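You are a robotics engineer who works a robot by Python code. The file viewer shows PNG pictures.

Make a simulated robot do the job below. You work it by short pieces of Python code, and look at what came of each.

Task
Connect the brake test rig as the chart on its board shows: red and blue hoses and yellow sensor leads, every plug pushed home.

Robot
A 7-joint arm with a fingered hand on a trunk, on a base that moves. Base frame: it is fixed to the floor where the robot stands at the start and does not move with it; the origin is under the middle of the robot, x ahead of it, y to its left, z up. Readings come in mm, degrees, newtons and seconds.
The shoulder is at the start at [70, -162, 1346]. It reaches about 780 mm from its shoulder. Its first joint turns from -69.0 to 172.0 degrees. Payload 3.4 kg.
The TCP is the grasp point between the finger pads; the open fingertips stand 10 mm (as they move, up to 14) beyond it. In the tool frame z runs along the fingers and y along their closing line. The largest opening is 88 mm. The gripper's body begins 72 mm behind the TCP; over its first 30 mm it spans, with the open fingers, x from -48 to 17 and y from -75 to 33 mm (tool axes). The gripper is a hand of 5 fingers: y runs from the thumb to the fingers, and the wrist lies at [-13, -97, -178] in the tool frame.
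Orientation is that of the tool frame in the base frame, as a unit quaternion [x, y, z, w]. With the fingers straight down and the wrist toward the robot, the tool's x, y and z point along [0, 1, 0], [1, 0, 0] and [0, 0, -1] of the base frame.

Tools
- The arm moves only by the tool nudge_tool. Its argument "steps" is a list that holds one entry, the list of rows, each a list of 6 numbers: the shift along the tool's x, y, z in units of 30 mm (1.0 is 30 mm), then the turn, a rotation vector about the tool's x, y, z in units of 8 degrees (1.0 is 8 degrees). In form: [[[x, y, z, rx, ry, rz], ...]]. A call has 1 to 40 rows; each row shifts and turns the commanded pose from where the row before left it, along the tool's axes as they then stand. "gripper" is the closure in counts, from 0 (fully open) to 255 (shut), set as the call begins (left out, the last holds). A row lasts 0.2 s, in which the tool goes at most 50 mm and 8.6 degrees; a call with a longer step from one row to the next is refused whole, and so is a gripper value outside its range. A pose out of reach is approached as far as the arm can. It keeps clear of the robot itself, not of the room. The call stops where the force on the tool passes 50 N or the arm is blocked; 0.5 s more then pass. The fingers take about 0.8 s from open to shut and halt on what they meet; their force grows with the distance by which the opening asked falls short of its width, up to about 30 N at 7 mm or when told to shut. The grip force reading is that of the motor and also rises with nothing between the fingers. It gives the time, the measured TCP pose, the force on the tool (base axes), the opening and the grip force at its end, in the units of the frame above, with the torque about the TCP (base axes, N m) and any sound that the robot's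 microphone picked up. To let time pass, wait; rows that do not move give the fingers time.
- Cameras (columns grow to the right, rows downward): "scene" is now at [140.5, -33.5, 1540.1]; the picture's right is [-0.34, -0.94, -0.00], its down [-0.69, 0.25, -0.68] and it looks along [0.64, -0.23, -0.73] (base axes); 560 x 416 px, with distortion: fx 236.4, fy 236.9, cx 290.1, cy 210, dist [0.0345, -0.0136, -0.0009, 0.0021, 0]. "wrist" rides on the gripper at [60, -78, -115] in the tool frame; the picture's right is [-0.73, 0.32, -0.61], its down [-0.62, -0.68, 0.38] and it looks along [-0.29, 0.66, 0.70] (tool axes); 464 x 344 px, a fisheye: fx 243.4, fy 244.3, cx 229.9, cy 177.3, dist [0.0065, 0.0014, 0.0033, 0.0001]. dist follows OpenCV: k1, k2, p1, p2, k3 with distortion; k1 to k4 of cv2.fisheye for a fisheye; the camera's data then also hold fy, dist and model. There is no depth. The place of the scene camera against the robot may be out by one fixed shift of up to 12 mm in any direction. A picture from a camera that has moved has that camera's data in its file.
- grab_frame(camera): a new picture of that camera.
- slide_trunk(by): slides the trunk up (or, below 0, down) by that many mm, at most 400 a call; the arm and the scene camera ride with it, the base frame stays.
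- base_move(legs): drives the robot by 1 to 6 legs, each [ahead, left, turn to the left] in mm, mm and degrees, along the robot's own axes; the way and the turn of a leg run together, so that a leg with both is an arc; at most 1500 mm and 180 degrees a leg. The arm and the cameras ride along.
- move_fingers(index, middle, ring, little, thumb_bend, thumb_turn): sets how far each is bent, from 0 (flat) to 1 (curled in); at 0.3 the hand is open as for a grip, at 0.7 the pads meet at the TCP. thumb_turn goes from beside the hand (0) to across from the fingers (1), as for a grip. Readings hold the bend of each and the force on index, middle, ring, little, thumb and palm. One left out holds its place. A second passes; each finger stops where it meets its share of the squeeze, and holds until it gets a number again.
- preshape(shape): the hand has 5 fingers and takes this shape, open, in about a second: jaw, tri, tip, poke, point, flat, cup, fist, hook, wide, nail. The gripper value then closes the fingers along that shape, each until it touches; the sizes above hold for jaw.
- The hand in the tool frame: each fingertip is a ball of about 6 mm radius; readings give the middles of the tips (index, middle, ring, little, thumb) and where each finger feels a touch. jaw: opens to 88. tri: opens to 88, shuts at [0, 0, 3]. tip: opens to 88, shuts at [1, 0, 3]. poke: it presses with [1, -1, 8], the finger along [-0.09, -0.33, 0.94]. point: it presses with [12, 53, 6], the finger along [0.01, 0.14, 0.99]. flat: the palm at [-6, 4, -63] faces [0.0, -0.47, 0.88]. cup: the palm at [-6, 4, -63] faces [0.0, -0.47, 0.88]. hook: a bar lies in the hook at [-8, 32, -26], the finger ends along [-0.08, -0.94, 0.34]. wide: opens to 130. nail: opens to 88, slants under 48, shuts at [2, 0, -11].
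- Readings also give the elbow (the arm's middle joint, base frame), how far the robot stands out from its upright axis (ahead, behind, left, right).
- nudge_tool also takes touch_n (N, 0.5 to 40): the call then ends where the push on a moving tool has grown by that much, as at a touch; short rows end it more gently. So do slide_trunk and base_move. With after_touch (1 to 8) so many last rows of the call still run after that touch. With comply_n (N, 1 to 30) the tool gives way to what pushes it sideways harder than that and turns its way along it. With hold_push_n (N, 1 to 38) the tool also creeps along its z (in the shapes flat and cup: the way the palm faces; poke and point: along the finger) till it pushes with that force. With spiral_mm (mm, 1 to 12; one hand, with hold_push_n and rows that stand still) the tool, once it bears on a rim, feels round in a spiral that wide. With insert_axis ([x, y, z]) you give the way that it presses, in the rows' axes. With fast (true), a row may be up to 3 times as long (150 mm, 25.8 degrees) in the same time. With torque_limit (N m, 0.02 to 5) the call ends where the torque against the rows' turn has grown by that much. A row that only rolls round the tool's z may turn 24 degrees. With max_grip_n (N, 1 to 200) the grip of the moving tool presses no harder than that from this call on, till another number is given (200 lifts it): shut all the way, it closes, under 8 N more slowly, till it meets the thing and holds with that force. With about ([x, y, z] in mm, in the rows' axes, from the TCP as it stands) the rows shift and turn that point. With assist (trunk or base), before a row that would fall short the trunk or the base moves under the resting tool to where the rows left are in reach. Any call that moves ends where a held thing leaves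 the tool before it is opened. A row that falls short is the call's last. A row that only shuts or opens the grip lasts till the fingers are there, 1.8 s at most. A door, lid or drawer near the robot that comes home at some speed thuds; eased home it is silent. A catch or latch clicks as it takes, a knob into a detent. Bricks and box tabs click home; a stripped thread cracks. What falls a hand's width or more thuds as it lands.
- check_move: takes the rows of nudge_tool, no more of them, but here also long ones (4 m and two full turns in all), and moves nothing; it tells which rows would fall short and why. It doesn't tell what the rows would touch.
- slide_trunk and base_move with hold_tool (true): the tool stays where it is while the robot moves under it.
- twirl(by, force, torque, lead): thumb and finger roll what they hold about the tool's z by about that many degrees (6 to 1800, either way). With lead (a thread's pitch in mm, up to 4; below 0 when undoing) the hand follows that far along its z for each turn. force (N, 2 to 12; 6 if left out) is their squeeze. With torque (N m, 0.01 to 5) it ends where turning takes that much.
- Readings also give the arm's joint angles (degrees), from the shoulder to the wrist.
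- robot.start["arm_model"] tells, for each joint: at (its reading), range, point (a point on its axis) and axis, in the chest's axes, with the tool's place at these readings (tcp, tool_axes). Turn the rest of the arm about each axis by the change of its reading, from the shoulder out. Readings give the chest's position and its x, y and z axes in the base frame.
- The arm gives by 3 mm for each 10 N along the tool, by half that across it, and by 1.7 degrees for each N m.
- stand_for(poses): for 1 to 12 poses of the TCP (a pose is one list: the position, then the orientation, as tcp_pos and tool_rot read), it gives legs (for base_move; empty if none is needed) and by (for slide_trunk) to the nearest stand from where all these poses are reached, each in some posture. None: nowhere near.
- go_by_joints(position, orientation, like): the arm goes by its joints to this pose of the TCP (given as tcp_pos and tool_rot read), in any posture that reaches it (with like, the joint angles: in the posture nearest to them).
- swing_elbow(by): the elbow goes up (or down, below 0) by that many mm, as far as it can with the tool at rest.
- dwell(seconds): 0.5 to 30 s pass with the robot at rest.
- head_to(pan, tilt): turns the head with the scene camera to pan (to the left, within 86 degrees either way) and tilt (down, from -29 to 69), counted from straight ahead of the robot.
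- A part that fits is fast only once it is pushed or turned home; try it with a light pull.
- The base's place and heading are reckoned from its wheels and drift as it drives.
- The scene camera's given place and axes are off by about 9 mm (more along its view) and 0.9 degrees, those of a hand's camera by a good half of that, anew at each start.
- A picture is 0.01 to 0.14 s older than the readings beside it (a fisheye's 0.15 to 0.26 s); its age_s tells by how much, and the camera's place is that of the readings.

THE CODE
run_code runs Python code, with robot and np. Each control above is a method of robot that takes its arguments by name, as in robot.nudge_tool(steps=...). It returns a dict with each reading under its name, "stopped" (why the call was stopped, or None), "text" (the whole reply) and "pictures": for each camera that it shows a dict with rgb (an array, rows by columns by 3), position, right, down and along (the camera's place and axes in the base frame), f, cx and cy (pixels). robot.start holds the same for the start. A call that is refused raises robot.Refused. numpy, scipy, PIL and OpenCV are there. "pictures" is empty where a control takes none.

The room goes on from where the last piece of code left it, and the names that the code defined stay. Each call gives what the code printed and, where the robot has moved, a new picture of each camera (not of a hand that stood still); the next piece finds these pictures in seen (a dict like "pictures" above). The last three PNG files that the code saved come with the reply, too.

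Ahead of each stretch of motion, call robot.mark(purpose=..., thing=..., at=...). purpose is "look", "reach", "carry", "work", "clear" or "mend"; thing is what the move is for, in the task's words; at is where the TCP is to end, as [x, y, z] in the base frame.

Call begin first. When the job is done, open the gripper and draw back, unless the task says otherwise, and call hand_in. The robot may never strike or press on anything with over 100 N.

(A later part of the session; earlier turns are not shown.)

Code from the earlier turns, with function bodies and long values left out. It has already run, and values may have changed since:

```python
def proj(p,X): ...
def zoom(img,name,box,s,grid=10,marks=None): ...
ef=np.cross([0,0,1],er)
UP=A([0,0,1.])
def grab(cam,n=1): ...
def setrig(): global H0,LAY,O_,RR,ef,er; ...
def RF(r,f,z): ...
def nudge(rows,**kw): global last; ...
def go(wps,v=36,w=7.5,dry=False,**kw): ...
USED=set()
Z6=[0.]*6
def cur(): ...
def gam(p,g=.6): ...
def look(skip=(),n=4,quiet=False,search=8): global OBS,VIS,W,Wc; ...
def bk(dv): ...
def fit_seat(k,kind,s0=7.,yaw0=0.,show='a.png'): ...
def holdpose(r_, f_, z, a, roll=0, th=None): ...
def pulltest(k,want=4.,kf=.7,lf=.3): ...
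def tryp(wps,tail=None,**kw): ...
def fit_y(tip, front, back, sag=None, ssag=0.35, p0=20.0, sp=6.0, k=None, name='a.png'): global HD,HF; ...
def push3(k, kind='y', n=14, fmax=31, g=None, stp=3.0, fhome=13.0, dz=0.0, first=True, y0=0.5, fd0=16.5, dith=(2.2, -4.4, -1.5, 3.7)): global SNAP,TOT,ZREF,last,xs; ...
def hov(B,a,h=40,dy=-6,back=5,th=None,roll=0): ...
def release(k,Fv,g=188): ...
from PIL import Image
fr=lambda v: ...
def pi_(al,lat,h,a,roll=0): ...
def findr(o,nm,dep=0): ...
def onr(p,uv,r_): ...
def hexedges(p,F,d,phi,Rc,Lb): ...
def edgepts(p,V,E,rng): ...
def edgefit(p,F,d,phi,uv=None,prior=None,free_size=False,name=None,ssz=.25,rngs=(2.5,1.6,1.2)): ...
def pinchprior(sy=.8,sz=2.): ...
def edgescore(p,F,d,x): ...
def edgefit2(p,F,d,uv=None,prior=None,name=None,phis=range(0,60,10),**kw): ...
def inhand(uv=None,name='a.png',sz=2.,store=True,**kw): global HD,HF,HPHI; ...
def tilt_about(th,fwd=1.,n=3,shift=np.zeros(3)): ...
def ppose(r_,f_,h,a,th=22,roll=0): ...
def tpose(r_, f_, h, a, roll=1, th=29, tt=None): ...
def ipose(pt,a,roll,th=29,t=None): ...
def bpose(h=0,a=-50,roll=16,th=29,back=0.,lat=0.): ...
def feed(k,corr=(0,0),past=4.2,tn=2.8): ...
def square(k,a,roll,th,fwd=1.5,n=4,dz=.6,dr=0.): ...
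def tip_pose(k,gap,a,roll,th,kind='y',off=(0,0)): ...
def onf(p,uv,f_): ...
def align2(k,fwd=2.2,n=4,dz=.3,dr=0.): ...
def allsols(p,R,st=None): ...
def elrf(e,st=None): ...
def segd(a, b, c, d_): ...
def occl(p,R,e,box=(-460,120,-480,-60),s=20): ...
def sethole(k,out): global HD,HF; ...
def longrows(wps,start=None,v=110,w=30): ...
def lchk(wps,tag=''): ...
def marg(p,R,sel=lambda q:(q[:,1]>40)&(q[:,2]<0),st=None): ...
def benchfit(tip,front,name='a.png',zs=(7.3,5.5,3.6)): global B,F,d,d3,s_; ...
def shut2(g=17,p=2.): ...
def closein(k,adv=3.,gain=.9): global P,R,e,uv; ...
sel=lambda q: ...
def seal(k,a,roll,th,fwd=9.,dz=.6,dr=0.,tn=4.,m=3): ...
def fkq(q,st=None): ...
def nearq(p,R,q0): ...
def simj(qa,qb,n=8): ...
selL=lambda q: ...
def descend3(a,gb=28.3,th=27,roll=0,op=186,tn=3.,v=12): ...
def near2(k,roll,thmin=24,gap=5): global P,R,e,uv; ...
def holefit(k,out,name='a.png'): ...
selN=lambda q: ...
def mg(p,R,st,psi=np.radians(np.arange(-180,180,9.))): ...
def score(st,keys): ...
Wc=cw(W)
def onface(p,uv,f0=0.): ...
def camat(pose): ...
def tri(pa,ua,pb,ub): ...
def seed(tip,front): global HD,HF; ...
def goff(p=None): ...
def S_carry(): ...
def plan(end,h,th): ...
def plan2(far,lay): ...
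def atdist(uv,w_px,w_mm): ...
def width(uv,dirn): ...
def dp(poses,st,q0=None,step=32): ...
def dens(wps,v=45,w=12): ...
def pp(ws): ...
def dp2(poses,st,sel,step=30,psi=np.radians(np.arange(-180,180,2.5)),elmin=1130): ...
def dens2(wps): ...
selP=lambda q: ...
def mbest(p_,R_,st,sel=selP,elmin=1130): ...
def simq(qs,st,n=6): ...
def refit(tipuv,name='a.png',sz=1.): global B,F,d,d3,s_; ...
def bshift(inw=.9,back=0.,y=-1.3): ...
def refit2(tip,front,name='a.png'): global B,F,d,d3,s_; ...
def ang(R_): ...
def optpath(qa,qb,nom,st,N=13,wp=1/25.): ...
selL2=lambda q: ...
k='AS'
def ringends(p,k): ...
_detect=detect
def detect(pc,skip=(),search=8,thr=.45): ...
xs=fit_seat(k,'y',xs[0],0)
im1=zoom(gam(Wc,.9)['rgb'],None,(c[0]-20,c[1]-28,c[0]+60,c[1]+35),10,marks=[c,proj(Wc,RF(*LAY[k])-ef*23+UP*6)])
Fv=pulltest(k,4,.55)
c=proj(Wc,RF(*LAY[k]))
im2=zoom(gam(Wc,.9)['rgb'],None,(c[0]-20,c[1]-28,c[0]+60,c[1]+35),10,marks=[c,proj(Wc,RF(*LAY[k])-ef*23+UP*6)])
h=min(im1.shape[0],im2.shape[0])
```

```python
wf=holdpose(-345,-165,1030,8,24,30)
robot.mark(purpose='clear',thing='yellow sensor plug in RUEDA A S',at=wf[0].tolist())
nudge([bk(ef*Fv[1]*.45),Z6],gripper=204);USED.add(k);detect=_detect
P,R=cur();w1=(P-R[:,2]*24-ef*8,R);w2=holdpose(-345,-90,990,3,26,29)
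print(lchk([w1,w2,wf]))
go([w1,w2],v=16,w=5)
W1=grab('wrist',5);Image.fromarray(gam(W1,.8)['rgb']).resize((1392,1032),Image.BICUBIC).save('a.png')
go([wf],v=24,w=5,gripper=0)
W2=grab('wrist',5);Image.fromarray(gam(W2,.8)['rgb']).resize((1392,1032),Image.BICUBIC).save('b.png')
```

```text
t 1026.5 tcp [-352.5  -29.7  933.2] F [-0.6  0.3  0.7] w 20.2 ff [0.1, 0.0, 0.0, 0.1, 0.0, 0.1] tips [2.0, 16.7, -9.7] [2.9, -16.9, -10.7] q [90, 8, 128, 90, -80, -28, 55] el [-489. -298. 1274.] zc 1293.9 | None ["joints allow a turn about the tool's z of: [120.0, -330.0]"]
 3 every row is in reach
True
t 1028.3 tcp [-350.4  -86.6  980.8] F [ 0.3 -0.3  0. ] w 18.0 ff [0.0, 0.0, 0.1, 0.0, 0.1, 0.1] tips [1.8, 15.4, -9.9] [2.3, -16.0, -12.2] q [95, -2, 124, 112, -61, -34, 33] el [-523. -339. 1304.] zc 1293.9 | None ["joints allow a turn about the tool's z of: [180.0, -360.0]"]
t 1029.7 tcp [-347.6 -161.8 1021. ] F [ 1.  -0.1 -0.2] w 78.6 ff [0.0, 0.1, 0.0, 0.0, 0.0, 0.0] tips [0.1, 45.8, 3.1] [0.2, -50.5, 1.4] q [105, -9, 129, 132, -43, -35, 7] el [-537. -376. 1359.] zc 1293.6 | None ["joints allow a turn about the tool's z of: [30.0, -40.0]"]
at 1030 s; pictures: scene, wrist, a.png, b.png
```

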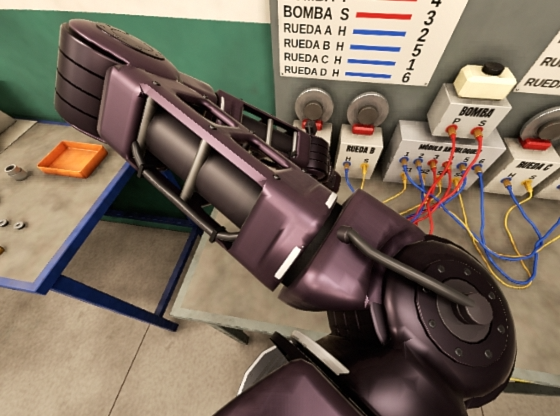

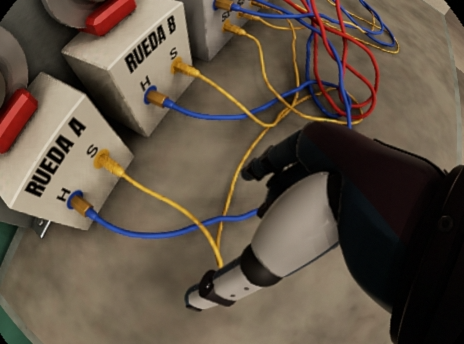

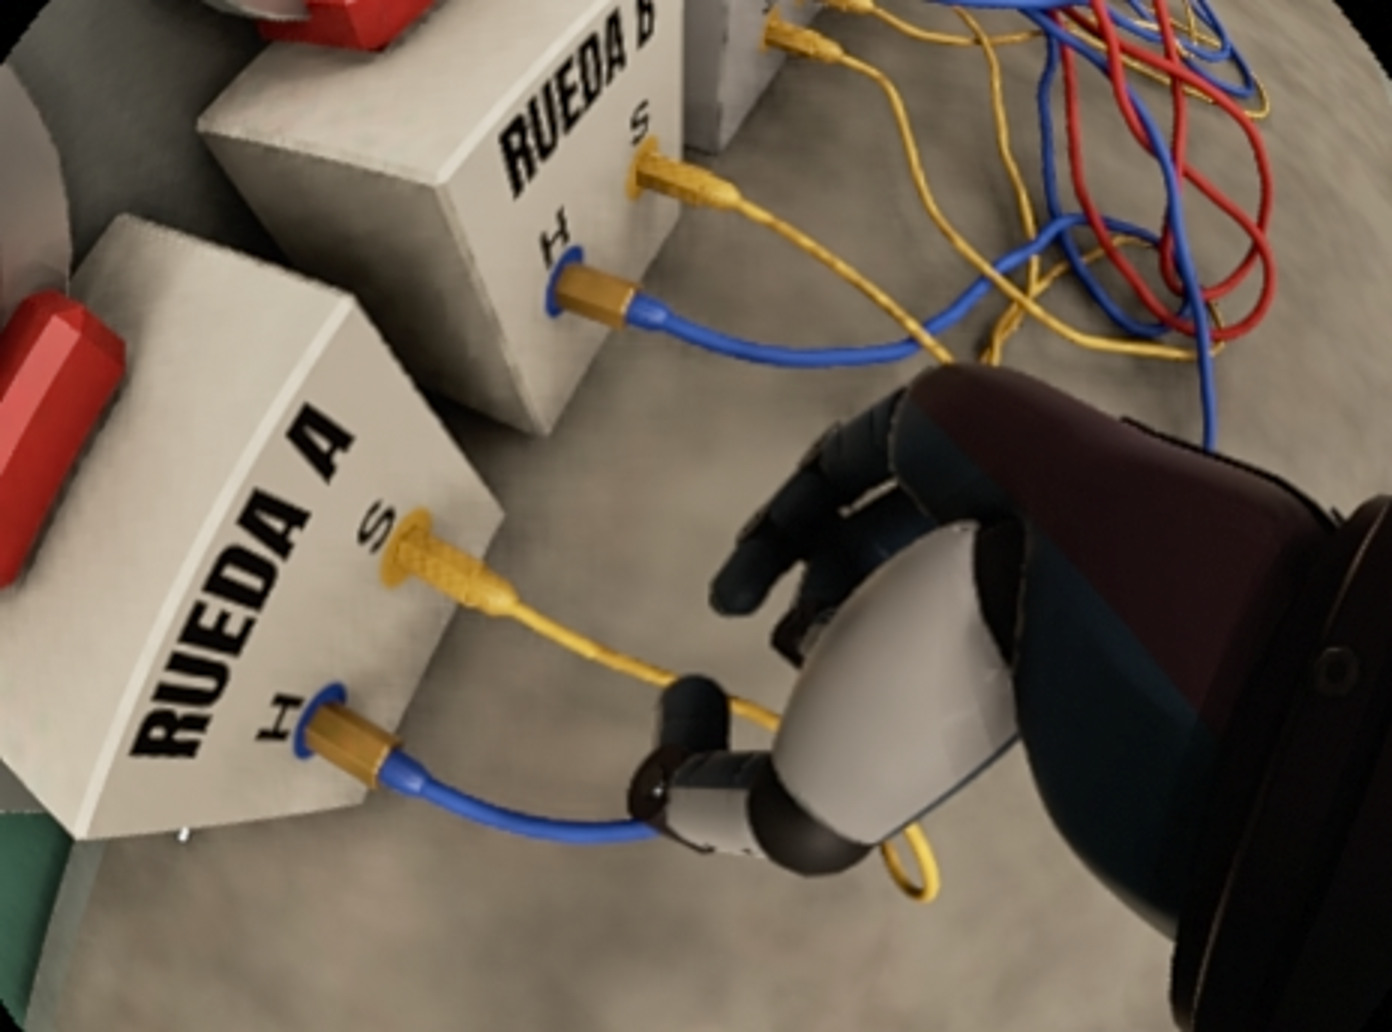

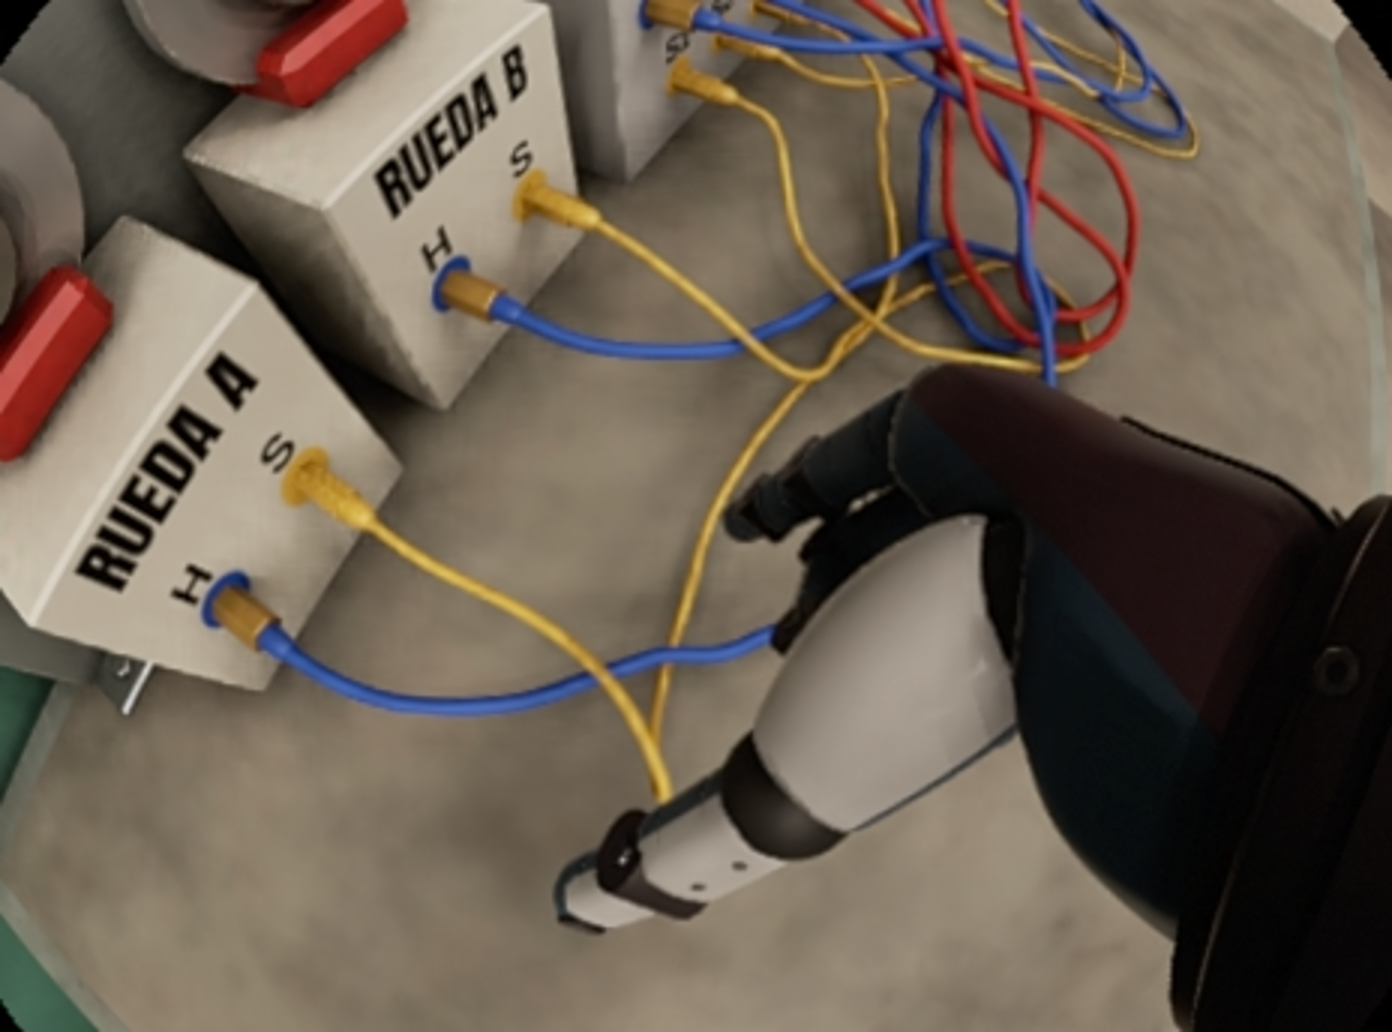

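```python
S=grab('scene',12)
zoom(gam(S,.85)['rgb'],'a.png',(330,60,560,300),5,0);
zoom(gam(S,.85)['rgb'],'b.png',(385,110,505,225),10,0);
zoom(gam(W2,.8)['rgb'],'c.png',(190,0,410,140),6,0);
print(sorted(USED),len(USED),sorted(set(LAY)-USED))
```

```text
['1', '2', '3', '4', '5', '6', 'AH', 'AS', 'BH', 'BS', 'CH', 'CS', 'DH', 'DS', 'P', 'S', 'S1', 'S2', 'S3', 'S4'] 20 []
at 1032 s; pictures: a.png, b.png, c.png
```

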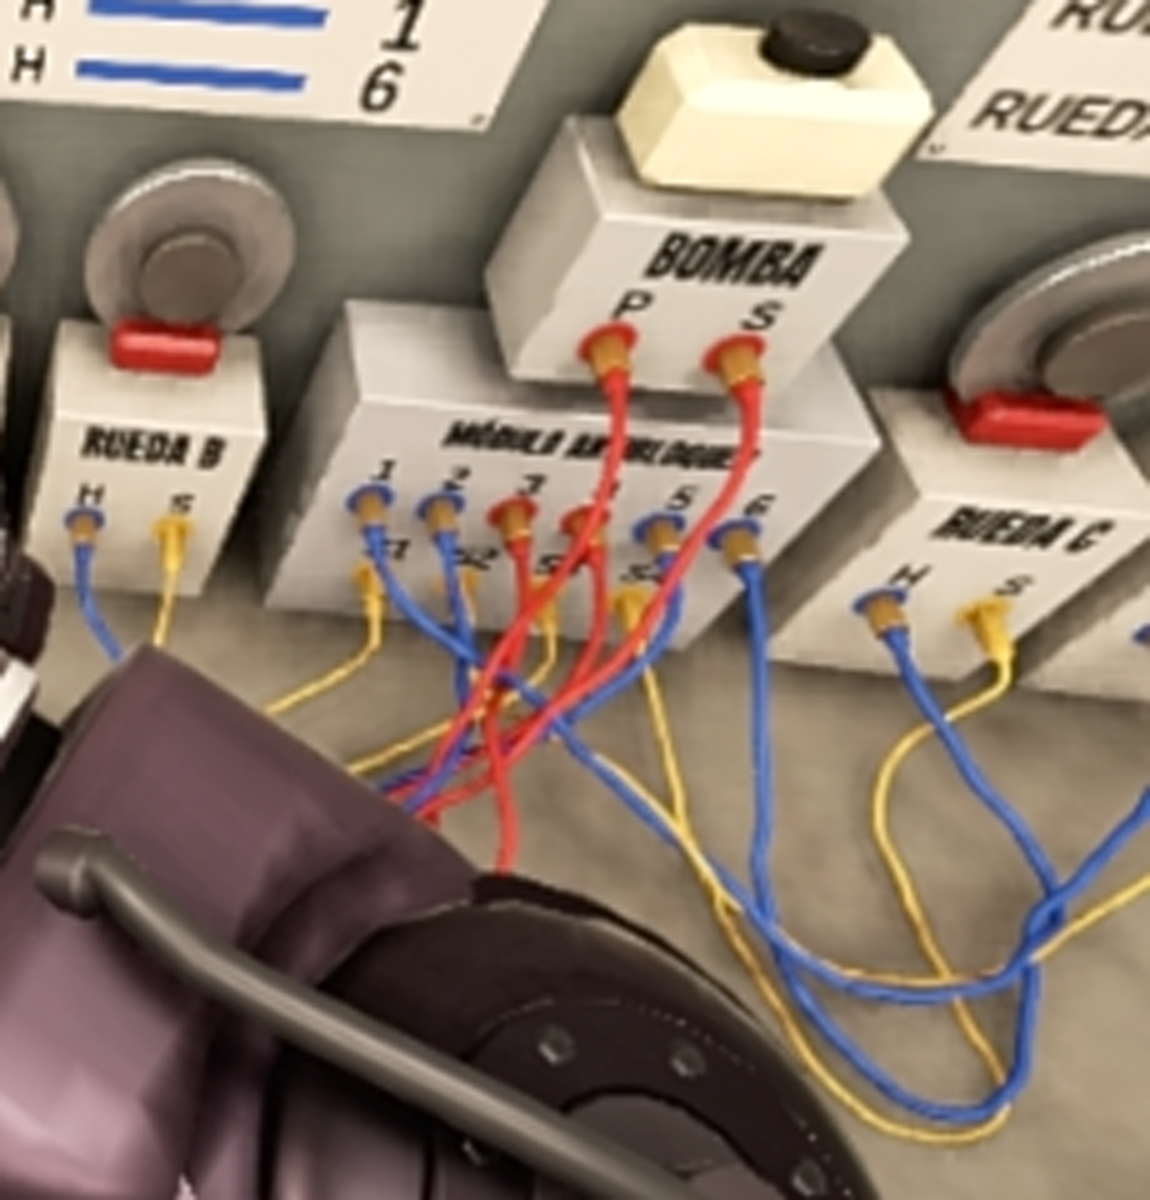

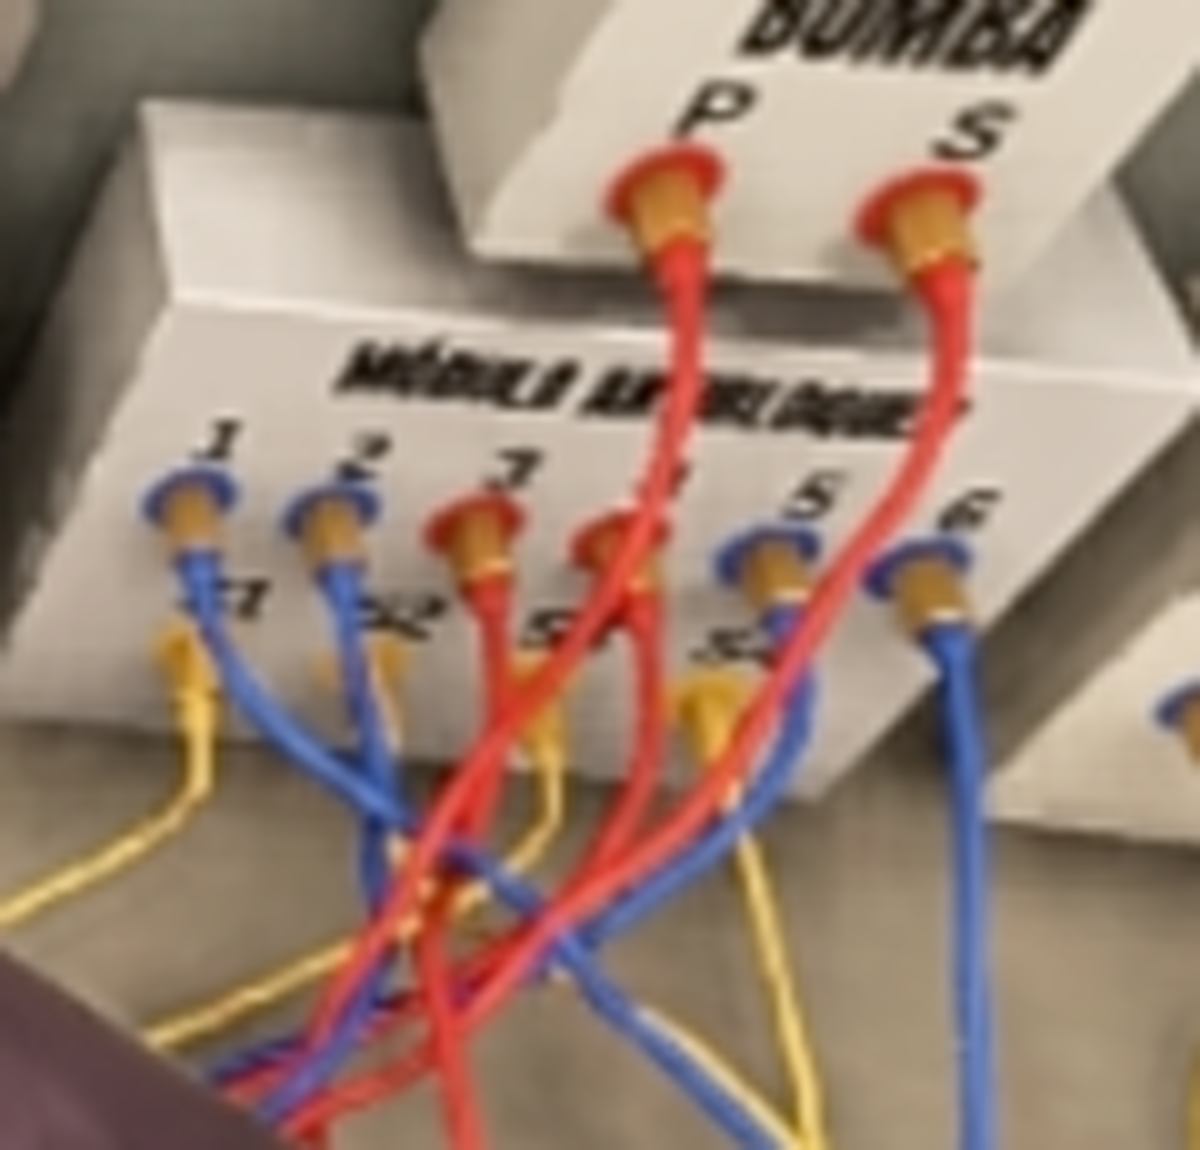

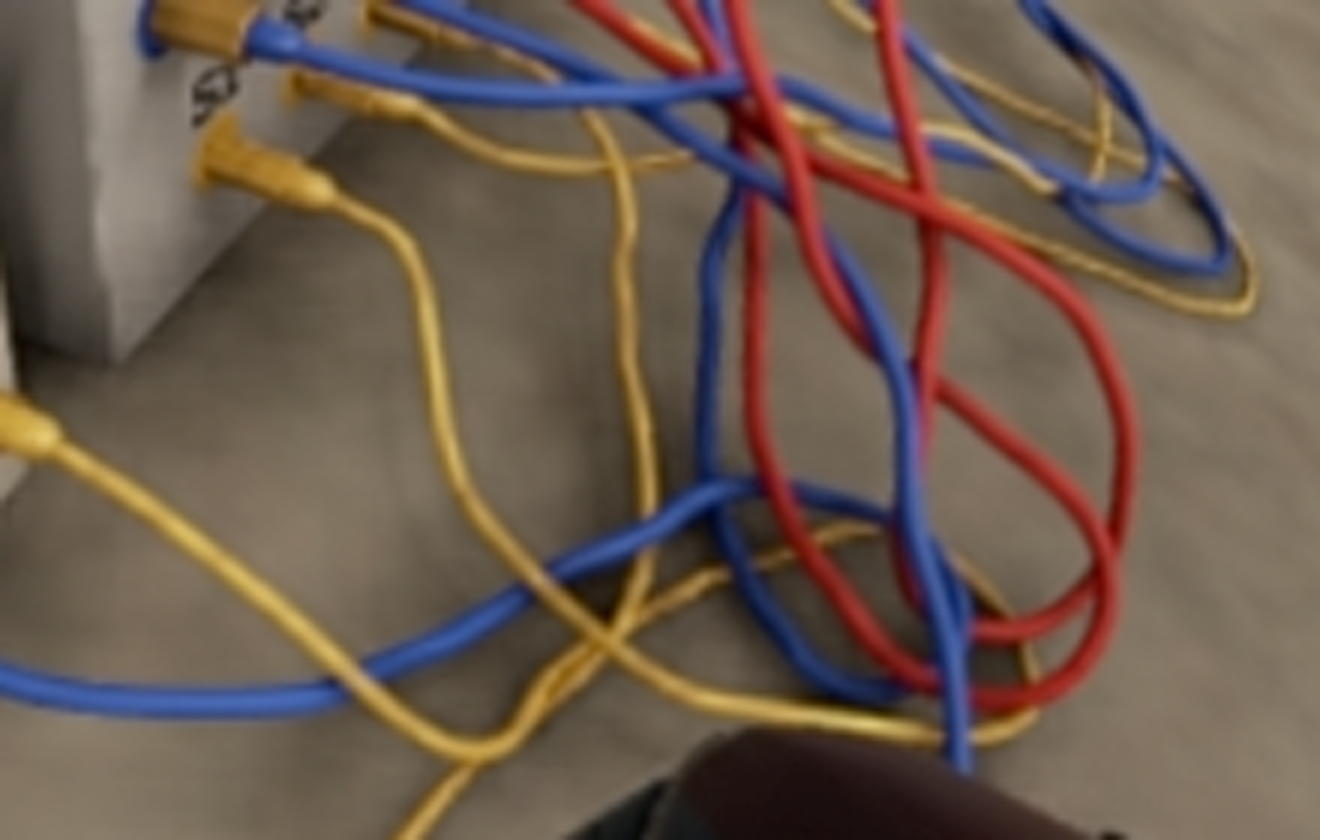

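Request:
hand_in()

```text
Handed in.
```

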